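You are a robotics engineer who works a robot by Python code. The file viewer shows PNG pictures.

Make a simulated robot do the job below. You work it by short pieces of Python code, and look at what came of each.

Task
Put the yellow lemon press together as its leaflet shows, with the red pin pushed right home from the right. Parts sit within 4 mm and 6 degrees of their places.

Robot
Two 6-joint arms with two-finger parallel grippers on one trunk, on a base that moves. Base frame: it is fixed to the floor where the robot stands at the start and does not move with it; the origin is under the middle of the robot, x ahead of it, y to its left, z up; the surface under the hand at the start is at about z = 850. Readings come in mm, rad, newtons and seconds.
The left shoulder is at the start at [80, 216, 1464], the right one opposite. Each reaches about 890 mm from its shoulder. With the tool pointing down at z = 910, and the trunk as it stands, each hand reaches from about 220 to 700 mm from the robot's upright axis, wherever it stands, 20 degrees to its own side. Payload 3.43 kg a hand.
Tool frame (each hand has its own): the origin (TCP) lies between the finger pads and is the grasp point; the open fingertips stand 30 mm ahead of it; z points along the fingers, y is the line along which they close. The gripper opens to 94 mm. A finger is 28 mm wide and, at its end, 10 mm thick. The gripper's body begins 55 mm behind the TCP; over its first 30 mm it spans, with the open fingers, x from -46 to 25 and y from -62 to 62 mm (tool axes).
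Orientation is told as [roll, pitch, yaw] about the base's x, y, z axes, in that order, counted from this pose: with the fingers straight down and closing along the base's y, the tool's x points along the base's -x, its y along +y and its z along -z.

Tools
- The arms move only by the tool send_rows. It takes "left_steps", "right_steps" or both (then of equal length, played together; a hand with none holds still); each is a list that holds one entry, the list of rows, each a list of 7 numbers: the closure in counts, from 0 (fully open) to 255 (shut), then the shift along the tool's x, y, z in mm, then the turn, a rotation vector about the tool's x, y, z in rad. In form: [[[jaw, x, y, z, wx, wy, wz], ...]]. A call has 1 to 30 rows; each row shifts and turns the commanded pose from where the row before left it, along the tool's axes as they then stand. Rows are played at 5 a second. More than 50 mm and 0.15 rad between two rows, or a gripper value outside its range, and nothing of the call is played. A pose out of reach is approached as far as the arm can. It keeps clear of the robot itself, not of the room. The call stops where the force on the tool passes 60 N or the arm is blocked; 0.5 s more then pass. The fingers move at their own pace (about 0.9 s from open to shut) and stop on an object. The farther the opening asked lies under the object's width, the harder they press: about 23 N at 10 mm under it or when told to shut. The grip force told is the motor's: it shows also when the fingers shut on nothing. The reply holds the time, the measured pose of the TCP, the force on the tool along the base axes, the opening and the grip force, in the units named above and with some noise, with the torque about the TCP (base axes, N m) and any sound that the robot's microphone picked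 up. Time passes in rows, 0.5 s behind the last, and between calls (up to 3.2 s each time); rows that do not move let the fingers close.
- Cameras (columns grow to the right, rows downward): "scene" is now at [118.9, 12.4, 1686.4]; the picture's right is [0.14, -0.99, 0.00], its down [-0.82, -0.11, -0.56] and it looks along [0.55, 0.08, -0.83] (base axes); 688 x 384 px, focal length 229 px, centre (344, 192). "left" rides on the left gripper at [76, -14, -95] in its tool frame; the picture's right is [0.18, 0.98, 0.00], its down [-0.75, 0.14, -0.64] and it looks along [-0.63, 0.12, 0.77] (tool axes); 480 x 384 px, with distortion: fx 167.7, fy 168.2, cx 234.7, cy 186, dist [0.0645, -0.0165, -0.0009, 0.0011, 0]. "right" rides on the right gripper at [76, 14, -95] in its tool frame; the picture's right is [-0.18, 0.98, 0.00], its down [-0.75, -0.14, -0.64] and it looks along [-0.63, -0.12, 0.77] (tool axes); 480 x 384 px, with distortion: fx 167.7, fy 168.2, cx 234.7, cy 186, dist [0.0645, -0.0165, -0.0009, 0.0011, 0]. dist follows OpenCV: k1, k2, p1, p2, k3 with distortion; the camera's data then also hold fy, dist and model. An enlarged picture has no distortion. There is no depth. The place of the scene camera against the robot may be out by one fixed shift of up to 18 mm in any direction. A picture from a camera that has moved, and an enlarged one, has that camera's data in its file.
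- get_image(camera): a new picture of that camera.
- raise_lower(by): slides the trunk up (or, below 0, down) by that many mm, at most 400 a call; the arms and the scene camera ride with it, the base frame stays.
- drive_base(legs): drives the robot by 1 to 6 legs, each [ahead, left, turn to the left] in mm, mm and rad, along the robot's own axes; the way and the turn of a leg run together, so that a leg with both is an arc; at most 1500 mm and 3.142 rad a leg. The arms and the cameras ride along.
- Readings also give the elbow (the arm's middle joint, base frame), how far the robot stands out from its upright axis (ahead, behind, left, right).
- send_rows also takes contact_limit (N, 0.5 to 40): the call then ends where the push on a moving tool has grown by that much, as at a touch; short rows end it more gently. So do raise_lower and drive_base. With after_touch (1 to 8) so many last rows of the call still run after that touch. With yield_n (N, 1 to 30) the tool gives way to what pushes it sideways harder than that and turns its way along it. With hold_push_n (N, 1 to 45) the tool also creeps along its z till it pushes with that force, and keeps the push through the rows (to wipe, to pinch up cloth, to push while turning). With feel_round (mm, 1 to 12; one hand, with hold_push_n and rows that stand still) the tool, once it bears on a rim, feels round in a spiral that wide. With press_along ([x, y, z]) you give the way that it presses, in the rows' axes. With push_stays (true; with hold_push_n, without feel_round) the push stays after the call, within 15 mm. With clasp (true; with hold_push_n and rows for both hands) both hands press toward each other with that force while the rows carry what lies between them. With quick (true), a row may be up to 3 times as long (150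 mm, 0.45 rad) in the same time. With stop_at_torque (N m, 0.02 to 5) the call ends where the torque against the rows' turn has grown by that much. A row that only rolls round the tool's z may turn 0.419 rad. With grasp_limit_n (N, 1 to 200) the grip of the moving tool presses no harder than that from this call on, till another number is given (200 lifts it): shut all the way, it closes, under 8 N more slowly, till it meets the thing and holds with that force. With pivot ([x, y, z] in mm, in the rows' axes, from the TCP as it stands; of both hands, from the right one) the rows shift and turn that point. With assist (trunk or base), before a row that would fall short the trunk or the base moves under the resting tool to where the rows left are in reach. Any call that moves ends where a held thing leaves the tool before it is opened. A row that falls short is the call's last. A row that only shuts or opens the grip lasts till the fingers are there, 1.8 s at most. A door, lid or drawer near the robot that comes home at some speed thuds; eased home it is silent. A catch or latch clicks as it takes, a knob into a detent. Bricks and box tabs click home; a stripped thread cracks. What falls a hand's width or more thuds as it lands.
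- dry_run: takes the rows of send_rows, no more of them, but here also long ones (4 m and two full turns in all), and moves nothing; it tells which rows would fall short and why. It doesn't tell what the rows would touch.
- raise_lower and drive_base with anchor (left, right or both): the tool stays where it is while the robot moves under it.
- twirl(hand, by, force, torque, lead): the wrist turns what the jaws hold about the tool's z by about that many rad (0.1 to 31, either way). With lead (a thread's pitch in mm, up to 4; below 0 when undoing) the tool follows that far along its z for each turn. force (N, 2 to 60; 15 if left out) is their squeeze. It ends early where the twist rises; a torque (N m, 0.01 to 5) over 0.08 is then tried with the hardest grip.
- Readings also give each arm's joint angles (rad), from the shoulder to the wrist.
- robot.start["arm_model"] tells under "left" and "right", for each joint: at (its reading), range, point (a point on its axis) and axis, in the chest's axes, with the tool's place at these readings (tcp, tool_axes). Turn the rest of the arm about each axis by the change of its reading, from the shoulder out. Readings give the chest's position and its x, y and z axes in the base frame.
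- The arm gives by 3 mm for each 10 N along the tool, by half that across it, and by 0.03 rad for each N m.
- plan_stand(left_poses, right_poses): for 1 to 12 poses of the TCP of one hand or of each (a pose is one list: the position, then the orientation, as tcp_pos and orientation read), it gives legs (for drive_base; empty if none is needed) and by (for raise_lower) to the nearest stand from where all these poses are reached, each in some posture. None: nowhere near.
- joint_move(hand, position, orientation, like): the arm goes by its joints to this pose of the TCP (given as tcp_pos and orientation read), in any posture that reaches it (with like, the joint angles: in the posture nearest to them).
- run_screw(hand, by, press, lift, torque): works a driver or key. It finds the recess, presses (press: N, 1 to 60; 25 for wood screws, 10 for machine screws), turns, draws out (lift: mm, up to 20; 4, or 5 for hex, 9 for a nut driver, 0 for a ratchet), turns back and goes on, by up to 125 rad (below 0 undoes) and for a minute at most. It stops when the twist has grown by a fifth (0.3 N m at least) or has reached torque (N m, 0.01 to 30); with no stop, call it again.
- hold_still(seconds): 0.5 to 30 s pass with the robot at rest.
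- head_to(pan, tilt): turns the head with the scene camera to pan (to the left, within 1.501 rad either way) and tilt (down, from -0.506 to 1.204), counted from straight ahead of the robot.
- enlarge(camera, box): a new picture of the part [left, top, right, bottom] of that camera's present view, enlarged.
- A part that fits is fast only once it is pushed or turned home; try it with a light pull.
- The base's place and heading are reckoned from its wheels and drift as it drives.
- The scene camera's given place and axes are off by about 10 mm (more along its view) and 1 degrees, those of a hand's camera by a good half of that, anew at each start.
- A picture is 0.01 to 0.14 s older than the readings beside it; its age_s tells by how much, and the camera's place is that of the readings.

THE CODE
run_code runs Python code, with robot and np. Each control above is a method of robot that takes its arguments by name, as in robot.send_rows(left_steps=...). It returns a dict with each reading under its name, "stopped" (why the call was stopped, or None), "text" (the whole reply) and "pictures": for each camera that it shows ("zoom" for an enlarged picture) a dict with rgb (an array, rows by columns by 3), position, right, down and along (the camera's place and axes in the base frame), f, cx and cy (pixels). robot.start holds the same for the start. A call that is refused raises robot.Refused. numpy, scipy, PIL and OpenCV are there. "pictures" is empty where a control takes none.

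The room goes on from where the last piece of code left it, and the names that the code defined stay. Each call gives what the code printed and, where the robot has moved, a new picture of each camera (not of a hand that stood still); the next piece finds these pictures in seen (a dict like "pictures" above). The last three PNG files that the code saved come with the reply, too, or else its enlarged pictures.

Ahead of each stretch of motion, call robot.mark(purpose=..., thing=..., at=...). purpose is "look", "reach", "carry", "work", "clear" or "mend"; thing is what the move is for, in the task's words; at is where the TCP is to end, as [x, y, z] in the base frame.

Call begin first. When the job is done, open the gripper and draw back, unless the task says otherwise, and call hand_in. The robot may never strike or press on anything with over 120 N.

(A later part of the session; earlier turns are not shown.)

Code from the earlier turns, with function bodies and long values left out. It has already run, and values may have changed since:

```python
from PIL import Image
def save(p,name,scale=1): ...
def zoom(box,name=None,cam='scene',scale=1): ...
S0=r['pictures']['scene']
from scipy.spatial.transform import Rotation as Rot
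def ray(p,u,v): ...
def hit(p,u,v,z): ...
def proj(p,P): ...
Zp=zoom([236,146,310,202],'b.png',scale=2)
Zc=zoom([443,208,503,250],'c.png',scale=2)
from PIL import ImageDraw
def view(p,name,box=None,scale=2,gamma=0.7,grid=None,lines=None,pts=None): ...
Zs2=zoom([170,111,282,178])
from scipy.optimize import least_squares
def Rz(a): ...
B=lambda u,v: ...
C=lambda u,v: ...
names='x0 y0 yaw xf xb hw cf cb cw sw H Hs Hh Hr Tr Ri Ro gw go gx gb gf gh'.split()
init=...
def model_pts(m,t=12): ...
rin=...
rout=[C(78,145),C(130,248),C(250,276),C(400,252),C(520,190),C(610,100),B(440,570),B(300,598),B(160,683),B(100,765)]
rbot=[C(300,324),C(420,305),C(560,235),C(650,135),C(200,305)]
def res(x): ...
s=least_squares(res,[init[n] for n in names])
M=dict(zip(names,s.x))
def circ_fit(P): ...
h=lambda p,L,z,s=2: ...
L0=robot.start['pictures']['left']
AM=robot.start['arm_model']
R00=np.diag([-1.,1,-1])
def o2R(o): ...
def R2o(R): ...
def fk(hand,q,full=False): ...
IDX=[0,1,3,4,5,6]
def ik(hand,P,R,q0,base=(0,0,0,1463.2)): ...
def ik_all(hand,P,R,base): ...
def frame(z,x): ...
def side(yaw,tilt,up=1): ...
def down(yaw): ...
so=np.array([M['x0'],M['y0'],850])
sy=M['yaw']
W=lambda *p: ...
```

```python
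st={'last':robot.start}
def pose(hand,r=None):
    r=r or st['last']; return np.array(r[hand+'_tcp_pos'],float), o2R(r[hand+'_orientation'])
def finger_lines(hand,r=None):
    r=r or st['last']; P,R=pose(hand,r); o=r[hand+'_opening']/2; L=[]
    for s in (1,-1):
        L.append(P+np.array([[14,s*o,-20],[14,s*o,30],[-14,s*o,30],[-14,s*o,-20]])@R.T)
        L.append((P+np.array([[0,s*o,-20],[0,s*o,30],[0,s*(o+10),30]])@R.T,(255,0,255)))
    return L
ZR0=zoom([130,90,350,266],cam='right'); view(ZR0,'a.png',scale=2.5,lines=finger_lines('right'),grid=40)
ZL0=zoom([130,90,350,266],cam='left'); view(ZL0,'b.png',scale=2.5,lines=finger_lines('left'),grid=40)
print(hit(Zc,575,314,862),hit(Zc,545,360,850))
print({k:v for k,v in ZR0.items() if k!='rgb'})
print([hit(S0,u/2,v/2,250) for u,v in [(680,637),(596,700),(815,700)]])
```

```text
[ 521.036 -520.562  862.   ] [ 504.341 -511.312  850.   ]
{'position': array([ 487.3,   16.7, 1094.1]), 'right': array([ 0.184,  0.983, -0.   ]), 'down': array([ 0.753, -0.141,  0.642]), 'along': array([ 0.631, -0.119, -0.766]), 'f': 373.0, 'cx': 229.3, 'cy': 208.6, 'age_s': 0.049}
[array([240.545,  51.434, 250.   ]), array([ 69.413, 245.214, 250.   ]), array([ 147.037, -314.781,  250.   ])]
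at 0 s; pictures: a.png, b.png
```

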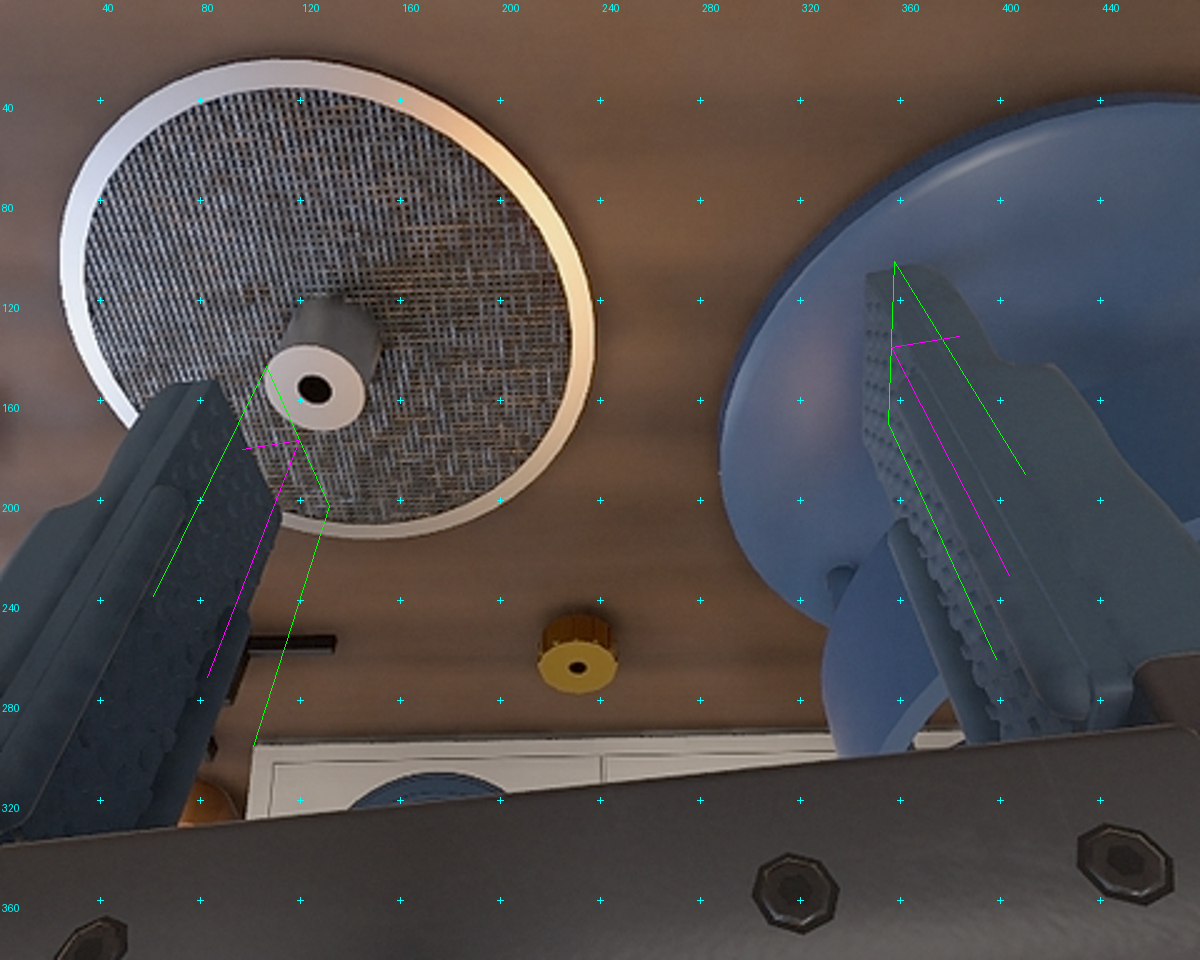

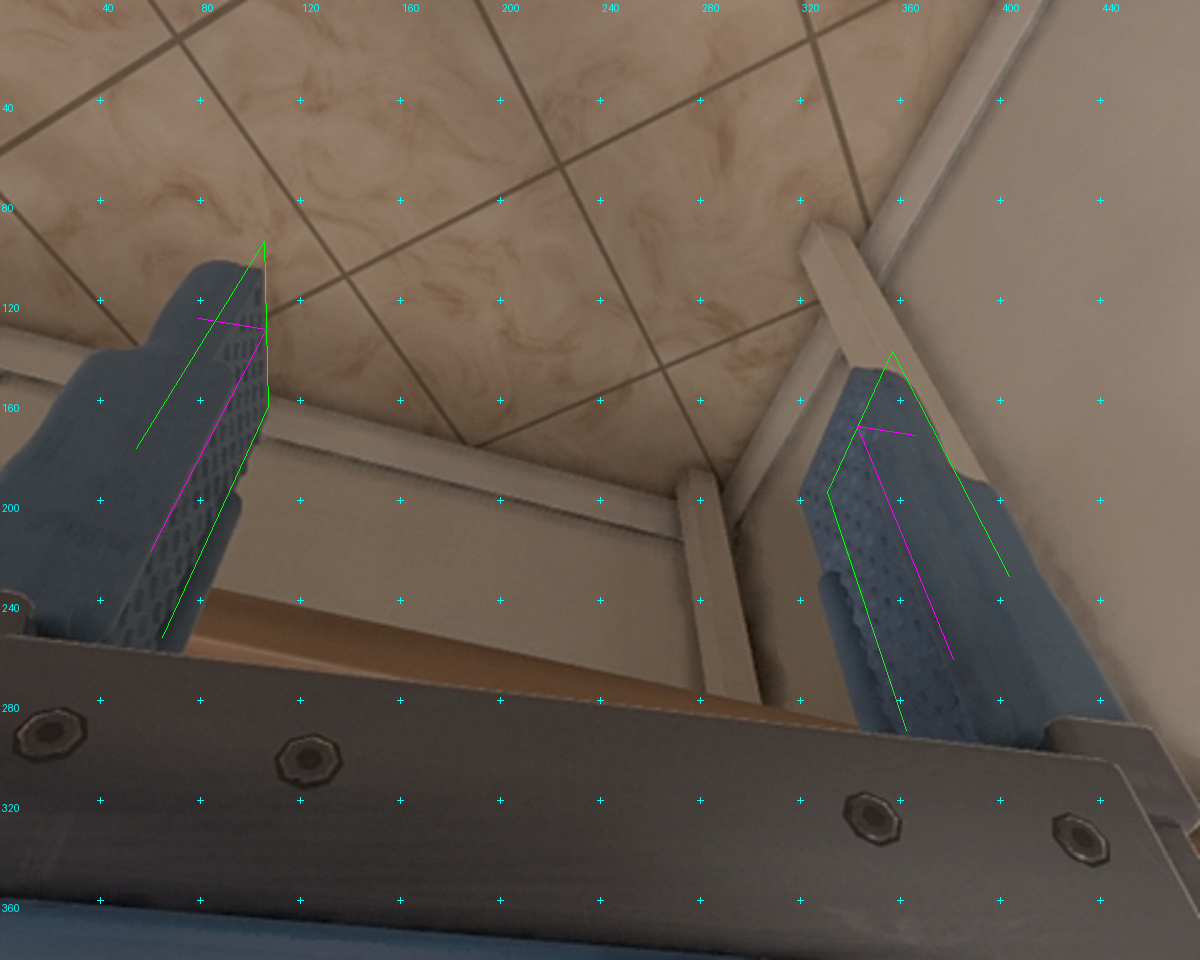

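```python
CAL={c:np.zeros(6) for c in ('scene','left','right')}
def cal(p,cam,c=None):
    c=CAL[cam] if c is None else c
    A=np.array([p['right'],p['down'],p['along']]).T; U,_,Vt=np.linalg.svd(A); A=U@Vt
    A2=A@Rot.from_rotvec(c[3:]).as_matrix(); q=dict(p)
    q['position']=np.array(p['position'])+A@c[:3]; q['right'],q['down'],q['along']=A2.T
    return q
CAMT={'left':np.array([76,-14,-95.]),'right':np.array([76,14,-95.])}
FIX=[]  # (cam, pic, world point, uv, sigma px)
for hand,Z,uv in (('right',ZR0,[(217,379),(282,516),(866,273),(864,438)]),('left',ZL0,[(262,269),(264,424),(855,367),(802,492)])):
    P,R=pose(hand,robot.start)
    print(hand,'cam in tool',R.T@(Z['position']-P))
    for (x,y),q in zip([(13.5,-47),(-13.5,-47),(13.5,47),(-13.5,47)],uv): FIX.append((hand,Z,P+R@np.array([x,y,30]),np.array(q)/2.5,2.))
PRI={'scene':np.array([12,12,15,.015,.015,.015]),'left':np.array([4,4,5,.008,.008,.008]),'right':np.array([4,4,5,.008,.008,.008])}
for hand in ('left','right'):
    f=lambda c:np.r_[np.concatenate([(proj(cal(Z,hand,c),P)[0]-q)/s for h_,Z,P,q,s in FIX if h_==hand]),c/PRI[hand]]
    s=least_squares(f,np.zeros(6)); CAL[hand]=s.x; print(hand,s.x,s.fun[:8])
from scipy.interpolate import CubicSpline, PchipInterpolator
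from scipy.spatial.transform import Slerp
JAW={'left':0,'right':0}
cnt=lambda mm: float(np.clip(255*(1-mm/94),0,255))
def path(hand,wps,vmax=42,wmax=.125,start=None):
    P,R=start or pose(hand); Ps=[P]+[np.array(w[0],float) for w in wps]; Rs=[R]; Js=[JAW[hand]]
    for w in wps: Rs.append(Rs[-1] if w[1] is None else w[1]); Js.append(Js[-1] if len(w)<3 or w[2] is None else w[2])
    d=[max(np.linalg.norm(Ps[i+1]-Ps[i])/vmax,Rot.from_matrix(Rs[i+1]@Rs[i].T).magnitude()/wmax,.05) for i in range(len(wps))]
    t=np.r_[0,np.cumsum(d)]
    return t[-1],PchipInterpolator(t,np.array(Ps)),Slerp(t,Rot.from_matrix(np.array(Rs))),lambda s:np.interp(s,t,Js)
def rows_of(pth,n):
    T,fp,fr,fj=pth; v=np.ones(n)
    if n>=6: v[0]=.45; v[1]=.85; v[-2]=.75; v[-1]=.35
    elif n>=3: v[0]=.7; v[-1]=.5
    s=np.clip(np.r_[0,np.cumsum(v)]/v.sum()*T,0,T); P=fp(s); R=fr(s).as_matrix()
    return [[float(fj(s[i+1]))]+list(R[i].T@(P[i+1]-P[i]))+list(Rot.from_matrix(R[i].T@R[i+1]).as_rotvec()) for i in range(n)]
def plan(left=None,right=None,vmax=42,wmax=.125):
    ps={h_:path(h_,w,vmax,wmax) for h_,w in (('left',left),('right',right)) if w}
    n=int(np.ceil(max(p[0] for p in ps.values())+.8))
    while True:
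        out={h_+'_steps':[[[float(x) for x in r] for r in rows_of(p,n)]] for h_,p in ps.items()}
        a=np.concatenate([np.array(v[0]) for v in out.values()])
        if np.linalg.norm(a[:,1:4],axis=1).max()<49 and np.linalg.norm(a[:,4:],axis=1).max()<.147: return out
        n+=1
def report(r,hands=('left','right')):
    print('stopped:',r['stopped'],'| t',r['clock'],'| chest',r['chest position'])
    for h_ in hands: print(h_,r[h_+'_tcp_pos'],r[h_+'_orientation'],'F',r[h_+'_contact_force'],'T',r[h_+'_ft_torque'],'open',r[h_+'_opening'],r[h_+'_finger_force'],'q',r[h_+'_joint angles'])
    for k in r:
        if k not in robot.start: print(k,r[k])
def send(rows,**kw):
    r=robot.send_rows(**rows,**kw); st['last']=r
    for k,v in rows.items(): JAW[k[:-6]]=v[0][-1][0]
    report(r,[k[:-6] for k in rows]); return r
def go(left=None,right=None,vmax=42,wmax=.125,**kw): return send(plan(left,right,vmax,wmax),**kw)
# cross-check scene camera against the right hand camera: copper screen hub
Zh=zoom([0,90,140,202],cam='right'); view(Zh,'a.png',scale=2,grid=40)
Zh2=zoom([400,195,470,245]); view(Zh2,'b.png',scale=2,grid=40)
rows=plan(left=[([345,20,990],side(-1.1,.28),cnt(84))],right=[([505,-420,975],down(-.2),cnt(55))])
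print(len(rows['left_steps'][0])); print(robot.dry_run(**rows)['text'])
p=path('left',[([345,20,990],side(-1.1,.28))]); q=np.array(robot.start['left_joint angles'])
for s_ in np.linspace(0,p[0],8):
    q,e=ik('left',p[1](s_),p[2](s_).as_matrix(),q); print(q,round(e,1),fk('left',q,True)[2][3])
```

```text
right cam in tool [ 77.813  12.917 -94.687]
left cam in tool [ 75.208 -14.012 -95.893]
left [ 2.567 -1.009 -7.481  0.001  0.001  0.007] [-0.377  0.044  0.218 -1.089  0.468  0.088 -0.157  0.958]
right [ 5.231 -2.378  5.455  0.001  0.004 -0.004] [-0.081  0.066  0.568  0.373  0.061  0.083 -0.262 -0.624]
20
left hand would fall short: row 1, 2, 3, 4, 5, 6, 7, 8, 9, 10, 11, 13 (row 1: joint 5 at its end (1 is at the shoulder); short by 7.0 mm and 0.052 rad; another posture of the arm reaches the last pose; with assist the robot looks for a place from which the rows are in reach)
[ 0.651 -0.023  0.     2.036 -0.001 -2.007 -0.651] 0.5 [ 102.476  232.814 -362.952]
[ 0.577 -0.091  0.     2.044  0.134 -2.007 -0.271] 29.5 [  83.225  217.772 -364.053]
[ 0.52  -0.14   0.     2.035  0.348 -2.007  0.136] 43.3 [  67.771  208.651 -363.817]
[ 0.47  -0.167  0.     2.004  0.597 -2.007  0.544] 36.9 [  58.482  204.706 -363.298]
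[ 0.427 -0.182  0.     1.96   0.832 -2.007  0.908] 9.9 [  53.292  203.488 -362.92 ]
[ 0.351 -0.266  0.     1.948  1.012 -1.824  1.191] 0.0 [  23.722  194.977 -359.165]
[ 0.193 -0.384  0.     1.942  1.16  -1.48   1.415] 0.0 [ -19.68   196.068 -349.72 ]
[-0.114 -0.476  0.     1.917  1.32  -0.975  1.604] 0.0 [ -52.522  230.622 -338.898]
at 0 s; pictures: scene, a.png, b.png
```

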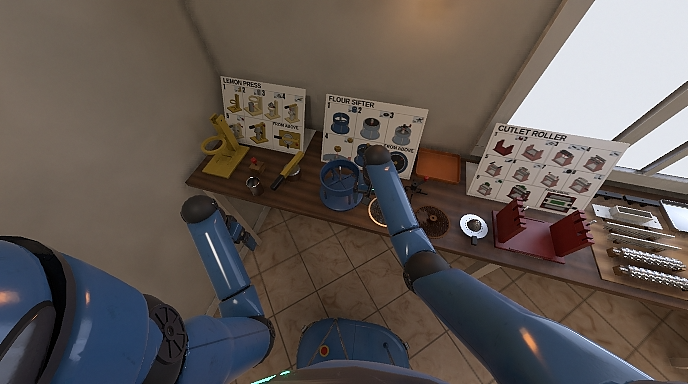

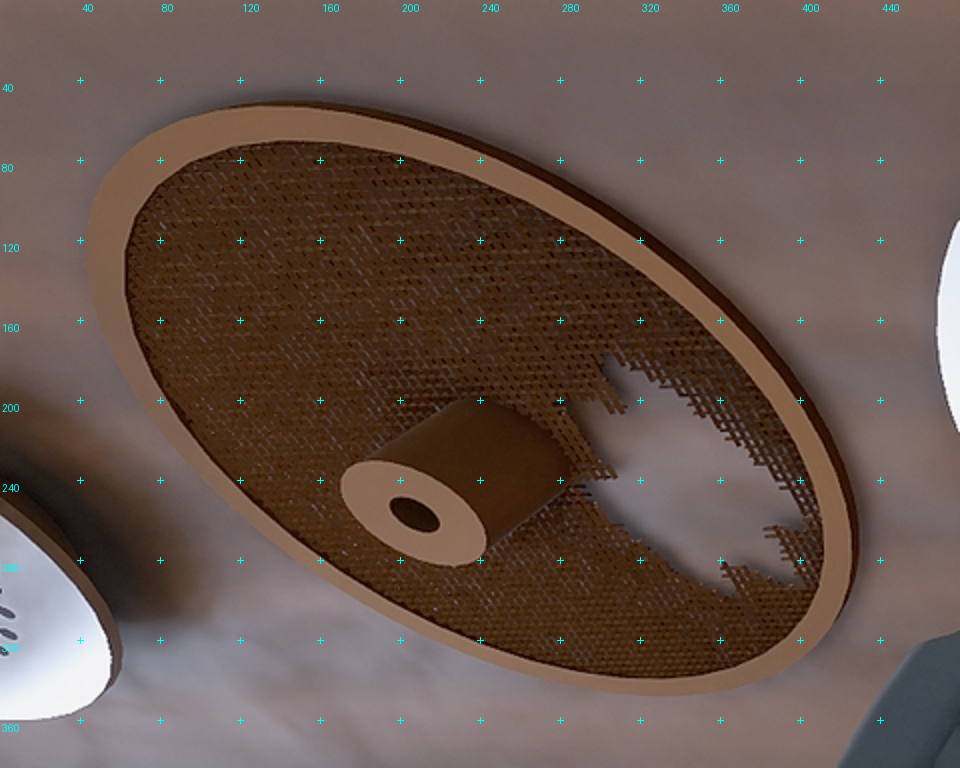

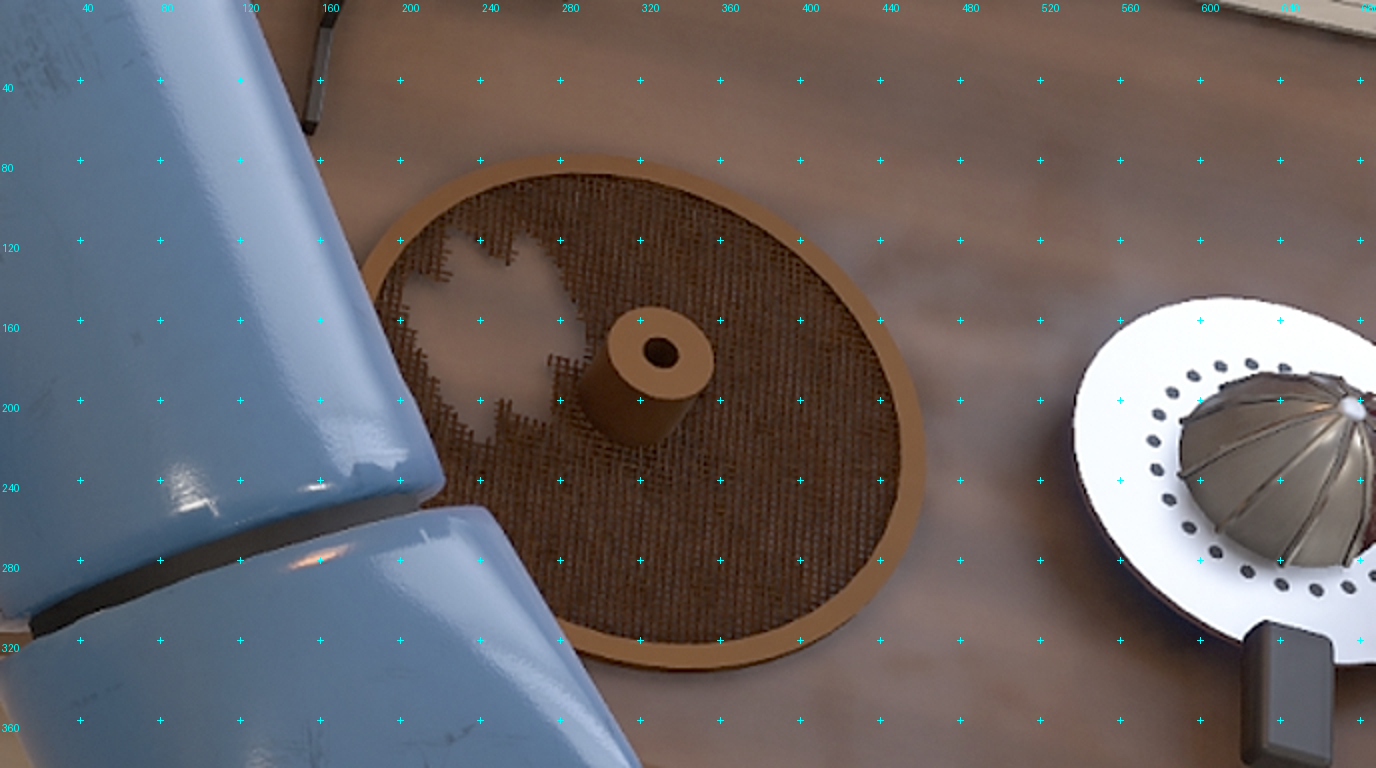

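```python
def tri(obs):
    A=np.zeros((3,3)); b=np.zeros(3); rs=[ray(p,*q) for p,q in obs]
    for o,d in rs: Q=np.eye(3)-np.outer(d,d); A+=Q; b+=Q@o
    P=np.linalg.solve(A,b); return P,[round(float(np.linalg.norm(np.cross(P-o,d))),1) for o,d in rs]
print(tri([(cal(Zh,'right'),(207,257)),(Zh2,(330.2,176.2))]), hit(cal(Zh,'right'),207,257,880),hit(Zh2,330.2,176.2,880))
for i in range(3):
    r=robot.get_image(camera='right'); print(r['pictures']['right']['position'],r['pictures']['right']['along'],r.get('right_tcp_pos'),r.get('clock'))
def basep(r=None):
    r=r or st['last']; c=r['chest position']; return (c[0],c[1],np.arctan2(r['chest axes'][0][1],r['chest axes'][0][0]),c[2])
def jpath(hand,P,R,qseed=None,n=8,jaw=None,q0=None):
    b=basep(); q0=np.array(st['last'][hand+'_joint angles']) if q0 is None else q0
    q1,e=ik(hand,P,R,q0 if qseed is None else qseed,b); print('goal q',q1,round(e,2)); out=[]
    for s in np.linspace(0,1,n+1)[1:]:
        p,r=fk(hand,q0+s*(q1-q0)); U,_,Vt=np.linalg.svd(r)
        out.append((Rz(b[2])@p+[b[0],b[1],b[3]],Rz(b[2])@U@Vt,None if jaw is None else JAW[hand]+s*(jaw-JAW[hand])))
    return out
lw=jpath('left',[345,20,990],side(-1.1,.28),[-.1,-.47,0,1.9,1.3,-1,1.6]); print([w[0].round() for w in lw])
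rows=plan(left=lw,right=[([505,-420,965],down(-.2),cnt(55))])
print(len(rows['left_steps'][0])); print(robot.dry_run(**rows)['text'])
```

```text
(array([ 598.194, -289.848,  845.618]), [3.4, 3.4]) [ 579.735 -243.391  880.   ] [ 582.334 -278.546  880.   ]
[ 487.3   16.7 1094.1] [ 0.631 -0.119 -0.766] None None
[ 487.3   16.7 1094.1] [ 0.631 -0.119 -0.766] None None
[ 487.3   16.7 1094.1] [ 0.631 -0.119 -0.766] None None
goal q [-0.112 -0.476  0.     1.917  1.32  -0.976  1.603] 0.0
[array([377., 362., 979.]), array([399., 300., 965.]), array([409., 237., 959.]), array([409., 176., 960.]), array([400., 122., 965.]), array([385.,  77., 974.]), array([366.,  43., 983.]), array([345.,  20., 990.])]
22
every row is in reach
at 0 s; pictures: scene
```

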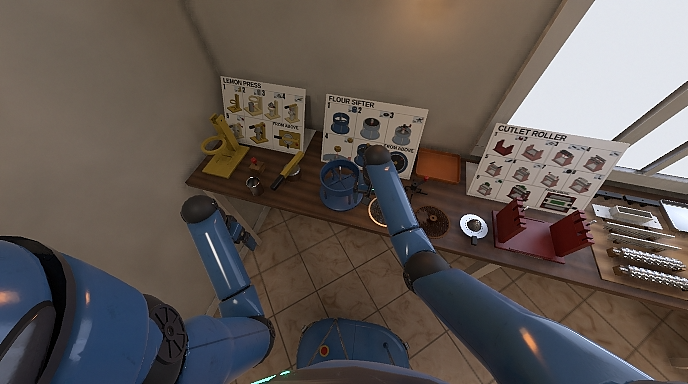

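```python
robot.mark(purpose='reach',thing='cone strainer of the lemon press',at=[505,-408,965])
r=go(left=lw,right=[([505,-408,965],down(-.2),cnt(55))])
R1=r['pictures']['right']; r1=r
Z1=zoom([130,20,350,196],cam='right'); view(Z1,'a.png',scale=2.5,grid=40)
Z1b=zoom([270,40,480,208],cam='right'); view(Z1b,'b.png',scale=2.5,grid=40)
print(r['text'])
```

```text
stopped: None | t 4.9 | chest [-0.1, -0.4, 1463.2]
left [344.1, 19.0, 990.7] [-0.002, 1.291, 2.045] F [-0.5, 0.2, -0.4] T [0.0, -0.01, 0.02] open 93.8 0.0 q [-0.117, -0.48, 0.0, 1.92, 1.321, -0.967, 1.604]
right [504.8, -410.0, 965.0] [0.003, 0.002, -0.197] F [0.1, 0.3, 0.4] T [0.0, -0.01, 0.01] open 56.2 0.0 q [0.428, 0.321, 0.0, 1.487, 0.002, -1.81, -0.229]
left joints allow a turn about the tool's z of [4.538, -1.396]
right joints allow a turn about the tool's z of [3.142, -2.793]
Traceback (most recent call last):
  File "code11", line 3, in <module>
    R1=r['pictures']['right']; r1=r
       ~~~~~~~~~~~~~^^^^^^^^^
KeyError: 'right'
at 5 s; pictures: scene, right, left
```

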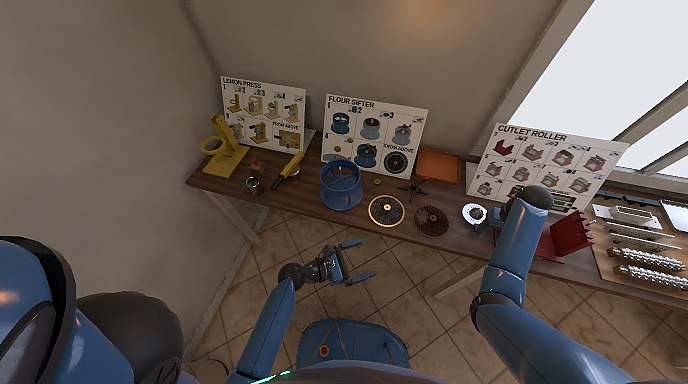

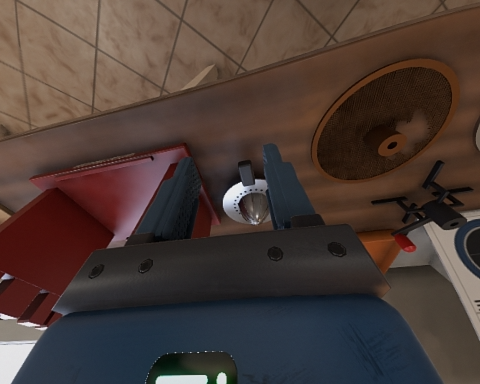

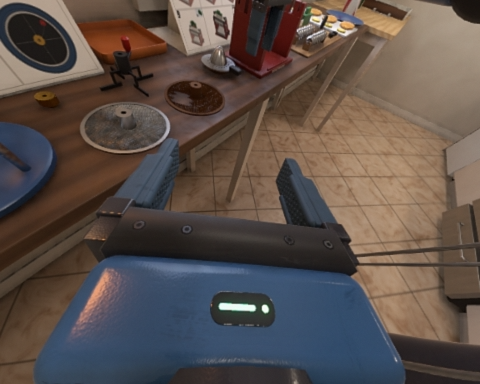

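```python
r1=st['last']
Z1=zoom([170,130,300,234],cam='right'); view(Z1,'a.png',scale=2.5,grid=40)
Z1L=zoom([170,35,260,107],cam='left'); view(Z1L,'b.png',scale=2.5,grid=40)
Z1b=zoom([300,115,480,259],cam='right'); view(Z1b,'c.png',scale=2.5,grid=40)
```

```text
at 5 s; pictures: a.png, b.png, c.png
```

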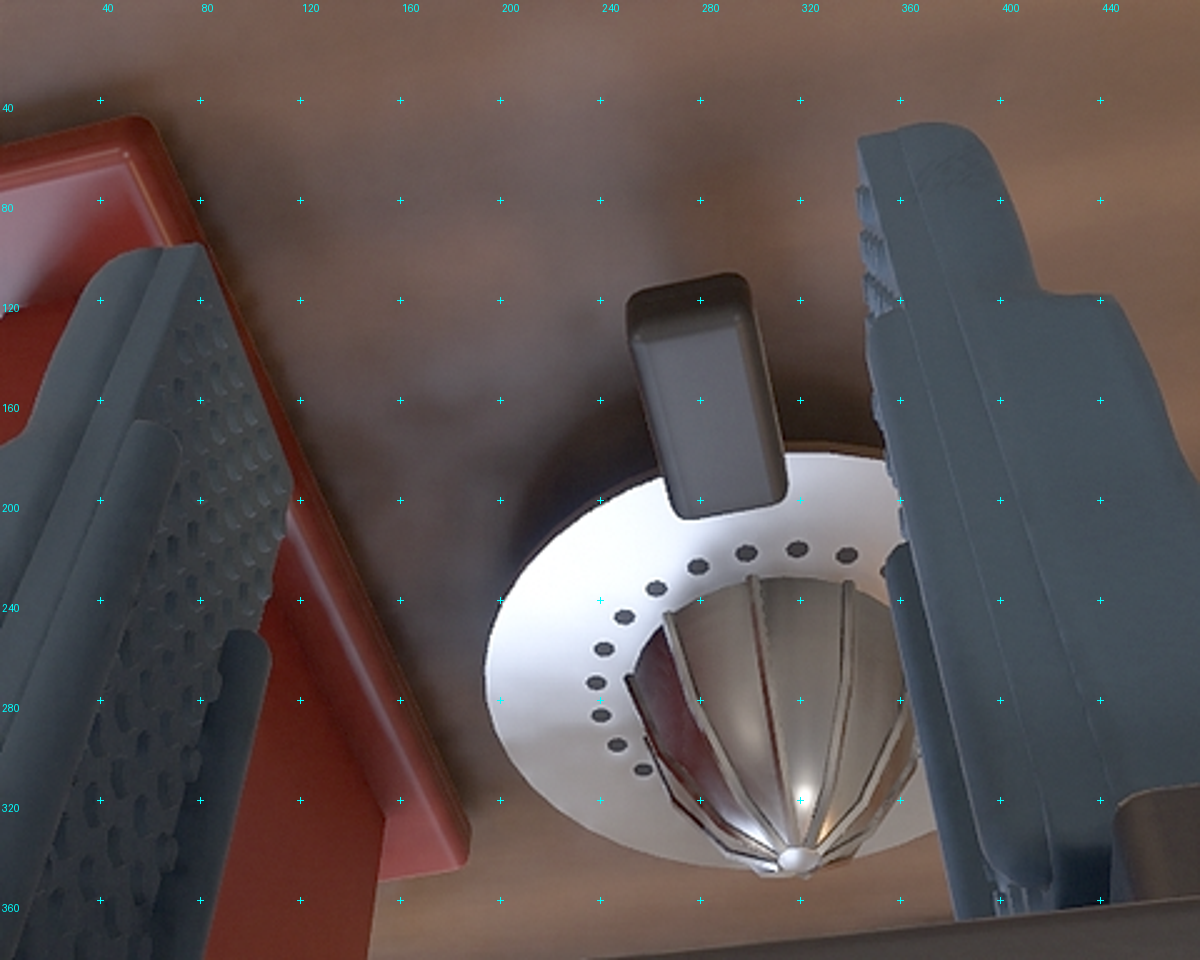

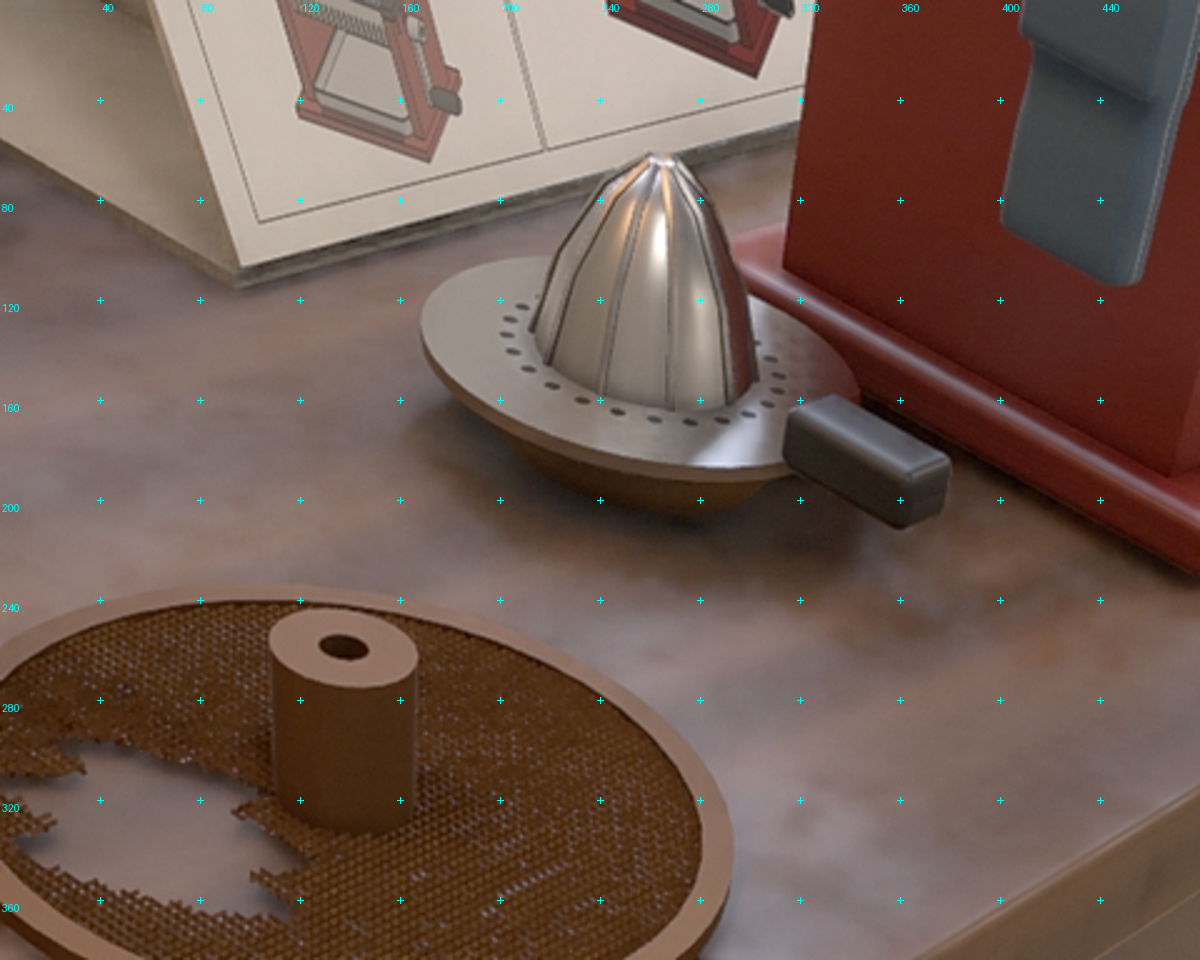

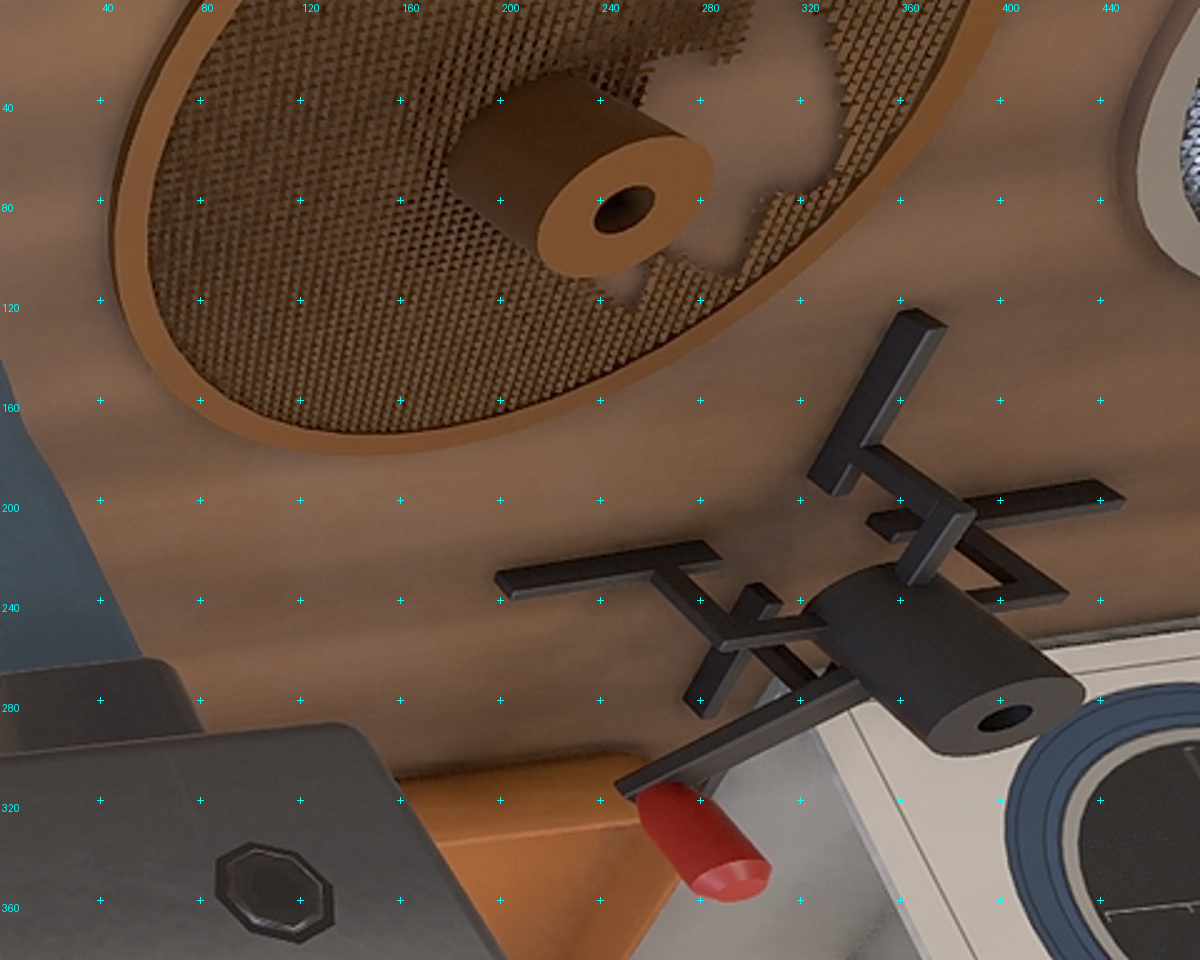

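```python
Z1S=zoom([340,168,460,235]); view(Z1S,'a.png',scale=2,grid=40)
Z1Lb=zoom([20,25,160,137],cam='left'); view(Z1Lb,'b.png',scale=2.5,grid=40)
Z1Sb=zoom([290,228,400,290]); view(Z1Sb,'c.png',scale=2,grid=40,lines=finger_lines('left'))
```

```text
at 5 s; pictures: a.png, b.png, c.png
```

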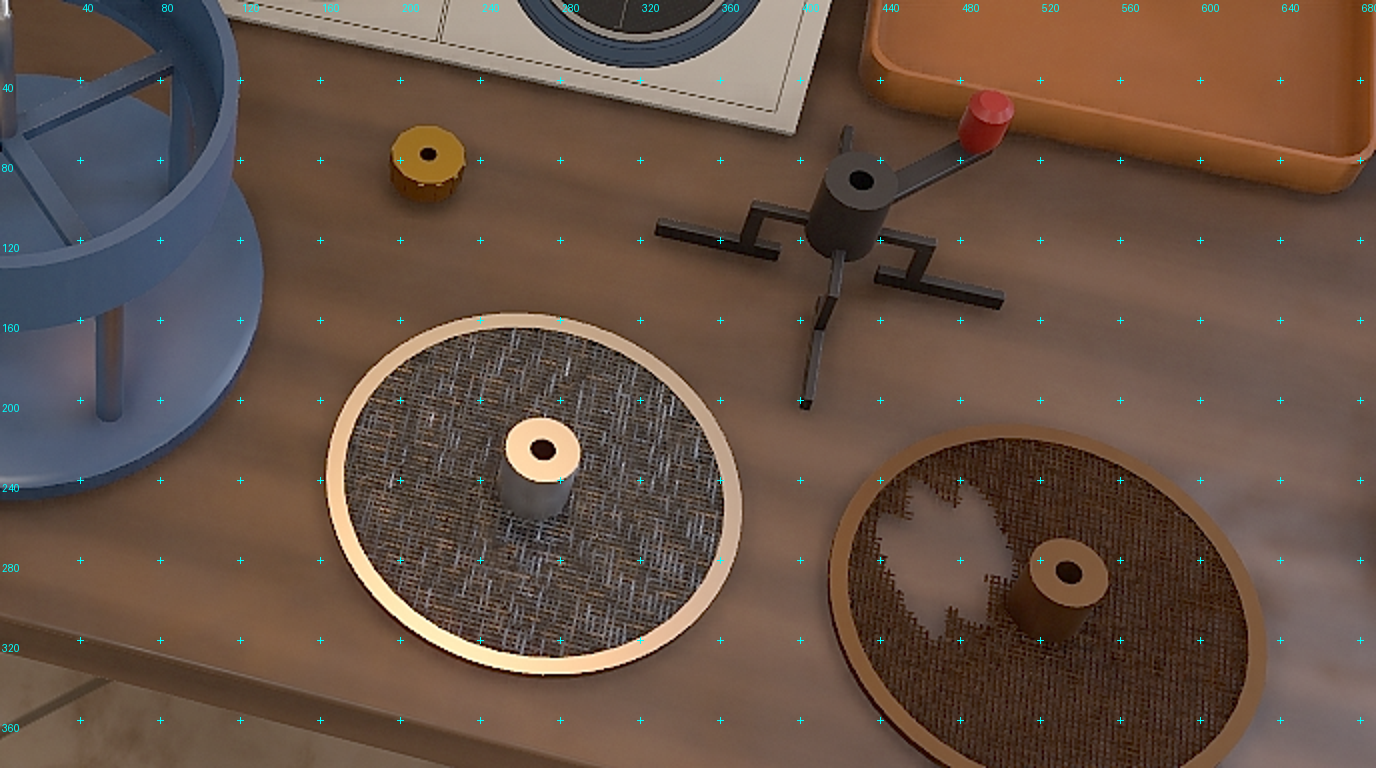

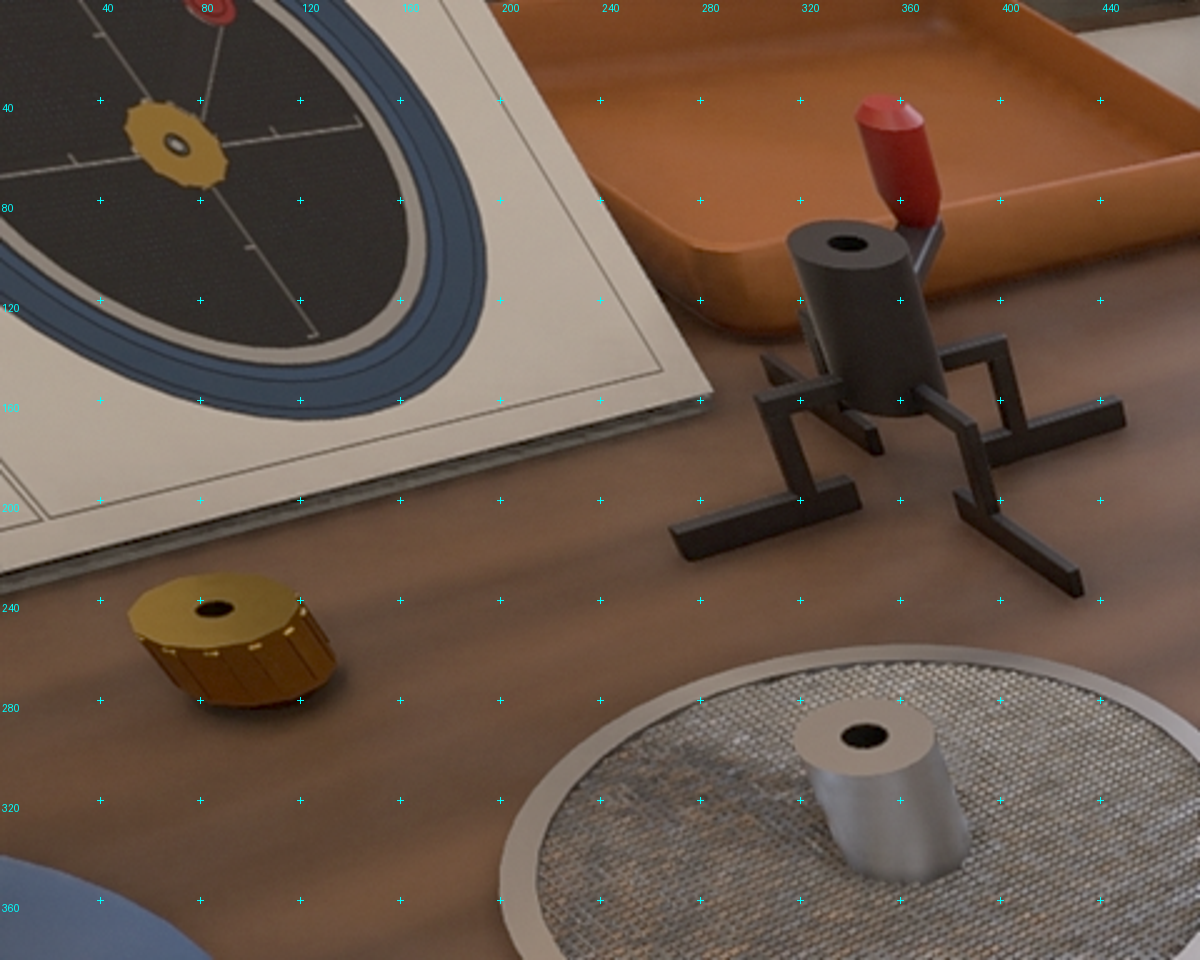

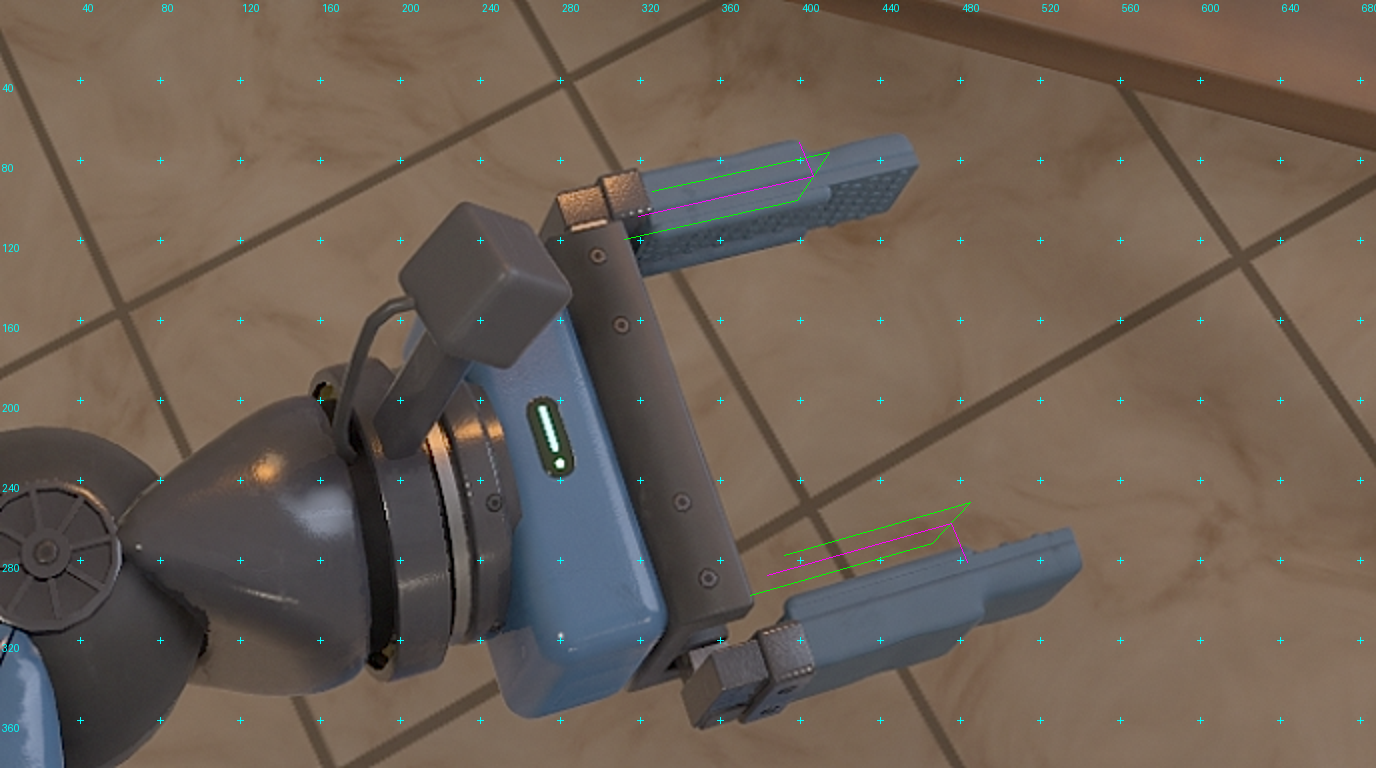

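```python
OBS=[]
def ob(name,cam,Z,u,v,s,sig=1.): OBS.append((name,cam,Z,np.array([u,v])/s,sig))
ob('cu','right',Zh,414,514,2); ob('cu','scene',Z1S,1069,572,2); ob('cu','left',Z1L,344,647,2.5); ob('cu','right',Z1b,625,209,2.5)
ob('ag','right',ZR0,315,389,2.5); ob('ag','scene',Z1S,543,449,2); ob('ag','left',Z1Lb,865,735,2.5)
ob('nut','right',ZR0,578,667,2.5); ob('nut','scene',Z1S,428,154,2); ob('nut','left',Z1Lb,214,608,2.5)
ob('hub','right',Z1b,1005,718,2.5); ob('hub','scene',Z1S,861,180,2); ob('hub','left',Z1Lb,848,243,2.5)
ob('knob','right',Z1b,733,887,2.5,2); ob('knob','scene',Z1S,992,103,2,2); ob('knob','left',Z1Lb,886,103,2.5,2)
ob('tip','right',Z1,797,860,2.5,2); ob('tip','scene',Zc,785,248,2,2); ob('tip','left',Z1L,660,158,2.5,2)
ZL0b=dict(ZL0); ZL0b.update({k:Z1L[k] for k in ('position','right','down','along')})
for i,(a,b) in enumerate(zip([(49,734),(309,760),(872,818),(1080,838)],[(598,256),(621,325),(682,502),(708,578)])):
    ob('s%d'%i,'left',ZL0b,*a,2.5); ob('s%d'%i,'scene',Z1Sb,*b,2)
P,R=pose('left',r1)
for (x,y),q in (((13.5,-47),(919,162)),((-13.5,-47),(886,210)),((13.5,47),(1069,527))): FIX.append(('scene',Z1Sb,P+R@np.array([x,y,30]),np.array(q)/2,2.5))
P,R=pose('right',r1)
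for (x,y),q in (((13.5,-28.1),(203,242)),((-13.5,-28.1),(293,484)),((13.5,28.1),(858,136))): FIX.append(('right',Z1,P+R@np.array([x,y,30]),np.array(q)/2.5,4))
CN=['scene','left','right']
def bundle(show=True):
    nm=sorted({o[0] for o in OBS}); X0=[tri([(cal(o[2],o[1]),o[3]) for o in OBS if o[0]==n])[0] for n in nm]
    def f(x):
        c=dict(zip(CN,x[:18].reshape(3,6))); X=dict(zip(nm,x[18:].reshape(-1,3))); r=[]
        for n,cam,Z,q,s in OBS:
            mm=np.linalg.norm(X[n]-Z['position'])/Z['f']; r.append((proj(cal(Z,cam,c[cam]),X[n])[0]-q)/np.hypot(s*.6,.5/mm))
        for cam,Z,P,q,s in FIX: r.append((proj(cal(Z,cam,c[cam]),P)[0]-q)/s)
        for k in CN: r.append(c[k]/PRI[k])
        return np.concatenate(r)
    s=least_squares(f,np.r_[np.concatenate([CAL[k] for k in CN]),np.ravel(X0)],x_scale='jac')
    for k,c in zip(CN,s.x[:18].reshape(3,6)): CAL[k]=c; print(k,c[:3],c[3:]*1000)
    X=dict(zip(nm,s.x[18:].reshape(-1,3))); n=len(OBS)*2
    print('rms',s.fun[:n].std(),'max',np.abs(s.fun[:n]).max(),'fix',s.fun[n:-18].round(1))
    return X
X=bundle(); print(X)
c1=cal(Z1,'right'); cL=cal(Z1L,'left'); cS=cal(Zc,'scene')
print('handle outer top corners',tri([(c1,np.array((738,318))/2.5),(cL,np.array((908,476))/2.5),(cS,np.array((680,651))/2)]),tri([(c1,np.array((640,338))/2.5),(cL,np.array((946,460))/2.5),(cS,np.array((755,670))/2)]))
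print('inner',tri([(c1,np.array((782,499))/2.5),(cL,np.array((795,410))/2.5),(cS,np.array((680,503))/2)]),tri([(c1,np.array((680,516))/2.5),(cL,np.array((835,396))/2.5),(cS,np.array((757,520))/2)]))
print('table',tri([(cal(Z1S,'scene'),(805/2,410/2)),(cal(Z1Lb,'left'),(1080/2.5,597/2.5)),(cal(Z1b,'right'),(908/2.5,310/2.5))]))
for z in (835,840,845,850):
    print(z,circ_fit(h(cS,[(454,270),(500,160),(620,117),(800,178),(920,300),(956,410),(900,520),(790,552),(560,460),(485,370)],z)),circ_fit(h(c1,[(485,680),(520,570),(600,503),(660,476),(800,452),(880,457),(540,780),(680,860),(900,848)],z,2.5)),circ_fit(h(cL,[(420,320),(450,275),(530,256),(450,375),(540,432),(680,466),(780,462),(850,370),(800,320)],z,2.5)))
```

```text
scene [-59.465 -20.73   36.185] [-41.16   36.061 -70.439]
left [  3.084  -0.902 -11.65 ] [-7.819  1.798  4.804]
right [ 3.678 -1.134  4.68 ] [ 9.434  5.82  -9.605]
rms 4.556562488357173 max 17.309052096803807 fix [ 2.3 -0.3  2.3  0.1  1.7  0.6  1.1 -0.2  0.7 -0.5  1.1 -2.4 -1.6 -0.7 -1.9 -0.5  1.5  0.8 -0.3 -0.4 -1.2  3.2 -1.7 -0.6 -1.3 -0.6 -2.2 -0.4]
{'ag': array([603.052, -69.813, 880.862]), 'cu': array([ 582.058, -248.851,  879.149]), 'hub': array([ 718.088, -175.372,  905.261]), 'knob': array([ 755.453, -221.502,  913.101]), 'nut': array([718.018, -18.555, 879.922]), 's0': array([ 345.569,   86.58 , 1048.839]), 's1': array([ 335.271,   78.241, 1038.143]), 's2': array([ 299.962,   58.057, 1034.55 ]), 's3': array([ 285.039,   50.083, 1034.981]), 'tip': array([ 610.419, -413.926,  909.207])}
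handle outer top corners (array([ 536.136, -399.069,  877.525]), [9.3, 8.2, 16.6]) (array([ 534.361, -412.716,  877.961]), [9.1, 8.0, 16.3])
inner (array([ 566.354, -401.626,  879.629]), [8.4, 8.0, 14.8]) (array([ 565.225, -416.836,  879.061]), [7.8, 7.8, 14.2])
table (array([ 653.274, -168.897,  849.718]), [2.3, 1.0, 1.5])
835 (array([ 616.305, -437.99 ]), np.float64(53.71932177283487)) (array([ 658.16, -424.12]), np.float64(58.552360371931925)) (array([ 665.867, -488.95 ]), np.float64(56.84968139555618))
840 (array([ 613.492, -434.902]), np.float64(53.39685302003816)) (array([ 653.121, -423.055]), np.float64(57.220948095576254)) (array([ 659.368, -478.013]), np.float64(55.78094269388127))
845 (array([ 610.679, -431.814]), np.float64(53.074384267240795)) (array([ 648.082, -421.99 ]), np.float64(55.88953581920466)) (array([ 652.868, -467.076]), np.float64(54.7122039922006))
850 (array([ 607.867, -428.726]), np.float64(52.75191551444305)) (array([ 643.043, -420.924]), np.float64(54.55812354284239)) (array([ 646.369, -456.139]), np.float64(53.64346529052737))
at 5 s; pictures: none, as the robot has not moved
```

```python
CAL['scene']=np.zeros(6); CAL['left']=np.array([2.567,-1.009,-7.481,.001,.001,.007]); CAL['right']=np.array([5.231,-2.378,5.455,.001,.004,-.004])
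for n in ('cu','ag','nut','hub','knob','tip'):
    P,e=tri([(cal(o[2],o[1]),o[3]) for o in OBS if o[0]==n and o[1]!='scene'])
    o=[o for o in OBS if o[0]==n and o[1]=='scene'][0]
    print(n,P,e,'scene says',hit(o[2],*o[3],P[2]), hit(o[2],*o[3],P[2])-P)
for cam,Z,P,q,s in FIX:
    if cam=='scene': print(P,hit(Z,*q,P[2])-P)
for Z in (Zh,ZR0,Z1,Z1b,Z1L,Z1Lb,Z1S,Z1Sb,Zc): print({k:v for k,v in Z.items() if k!='rgb'})
```

```text
cu [ 581.114 -248.644  879.237] [2.6, 2.3, 0.8] scene says [ 582.893 -279.095  879.237] [  1.779 -30.451   0.   ]
ag [602.672 -68.755 883.256] [2.5, 2.5] scene says [604.727 -97.512 883.256] [  2.055 -28.756   0.   ]
nut [727.392 -21.526 876.226] [1.7, 1.7] scene says [734.27  -50.475 876.226] [  6.878 -28.95    0.   ]
hub [ 715.696 -178.813  908.484] [0.5, 0.5] scene says [ 719.654 -205.677  908.484] [  3.958 -26.864   0.   ]
knob [ 750.475 -225.195  917.382] [1.0, 1.0] scene says [ 755.064 -252.323  917.382] [  4.589 -27.128   0.   ]
tip [ 623.336 -417.108  907.959] [0.5, 0.5] scene says [ 573.996 -435.648  907.959] [-49.34 -18.54   0.  ]
[400.794  11.601 995.416] [  0.673 -23.211   0.   ]
[397.39   18.234 969.466] [  0.213 -23.319   0.   ]
[317.249 -31.483 995.364] [ -2.31  -23.818   0.   ]
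{'position': array([ 487.3,   16.7, 1094.1]), 'right': array([ 0.184,  0.983, -0.   ]), 'down': array([ 0.753, -0.141,  0.642]), 'along': array([ 0.631, -0.119, -0.766]), 'f': 594.4, 'cx': 795.9, 'cy': 328.2, 'age_s': 0.049}
{'position': array([ 487.3,   16.7, 1094.1]), 'right': array([ 0.184,  0.983, -0.   ]), 'down': array([ 0.753, -0.141,  0.642]), 'along': array([ 0.631, -0.119, -0.766]), 'f': 373.0, 'cx': 229.3, 'cy': 208.6, 'age_s': 0.049}
{'position': array([ 433.2, -379.9, 1059.2]), 'right': array([0.374, 0.928, 0.002]), 'down': array([ 0.712, -0.288,  0.641]), 'along': array([ 0.595, -0.238, -0.768]), 'f': 624.9, 'cx': 239.2, 'cy': 206.2, 'age_s': 0.038}
{'position': array([ 433.2, -379.9, 1059.2]), 'right': array([0.374, 0.928, 0.002]), 'down': array([ 0.712, -0.288,  0.641]), 'along': array([ 0.595, -0.238, -0.768]), 'f': 457.4, 'cx': -160.9, 'cy': 188.9, 'age_s': 0.038}
{'position': array([ 324.1,   88.5, 1090.4]), 'right': array([-0.851, -0.494,  0.176]), 'down': array([-0.502,  0.669, -0.548]), 'along': array([ 0.153, -0.554, -0.818]), 'f': 911.5, 'cx': 344.9, 'cy': 794.3, 'age_s': 0.05}
{'position': array([ 324.1,   88.5, 1090.4]), 'right': array([-0.851, -0.494,  0.176]), 'down': array([-0.502,  0.669, -0.548]), 'along': array([ 0.153, -0.554, -0.818]), 'f': 602.4, 'cx': 733.2, 'cy': 549.1, 'age_s': 0.05}
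{'position': array([ 118.7,   12.2, 1686.4]), 'right': array([ 0.137, -0.991, -0.   ]), 'down': array([-0.822, -0.114, -0.558]), 'along': array([ 0.553,  0.077, -0.83 ]), 'f': 1312.4, 'cx': 23.0, 'cy': 137.6, 'age_s': 0.05}
{'position': array([ 118.7,   12.2, 1686.4]), 'right': array([ 0.137, -0.991, -0.   ]), 'down': array([-0.822, -0.114, -0.558]), 'along': array([ 0.553,  0.077, -0.83 ]), 'f': 1418.2, 'cx': 337.8, 'cy': -223.0, 'age_s': 0.05}
{'position': array([ 118.9,   12.4, 1686.4]), 'right': array([ 0.137, -0.991,  0.   ]), 'down': array([-0.822, -0.114, -0.558]), 'along': array([ 0.553,  0.077, -0.83 ]), 'f': 2093.6, 'cx': -835.4, 'cy': -146.3, 'age_s': 0.028}
at 5 s; pictures: none, as the robot has not moved
```

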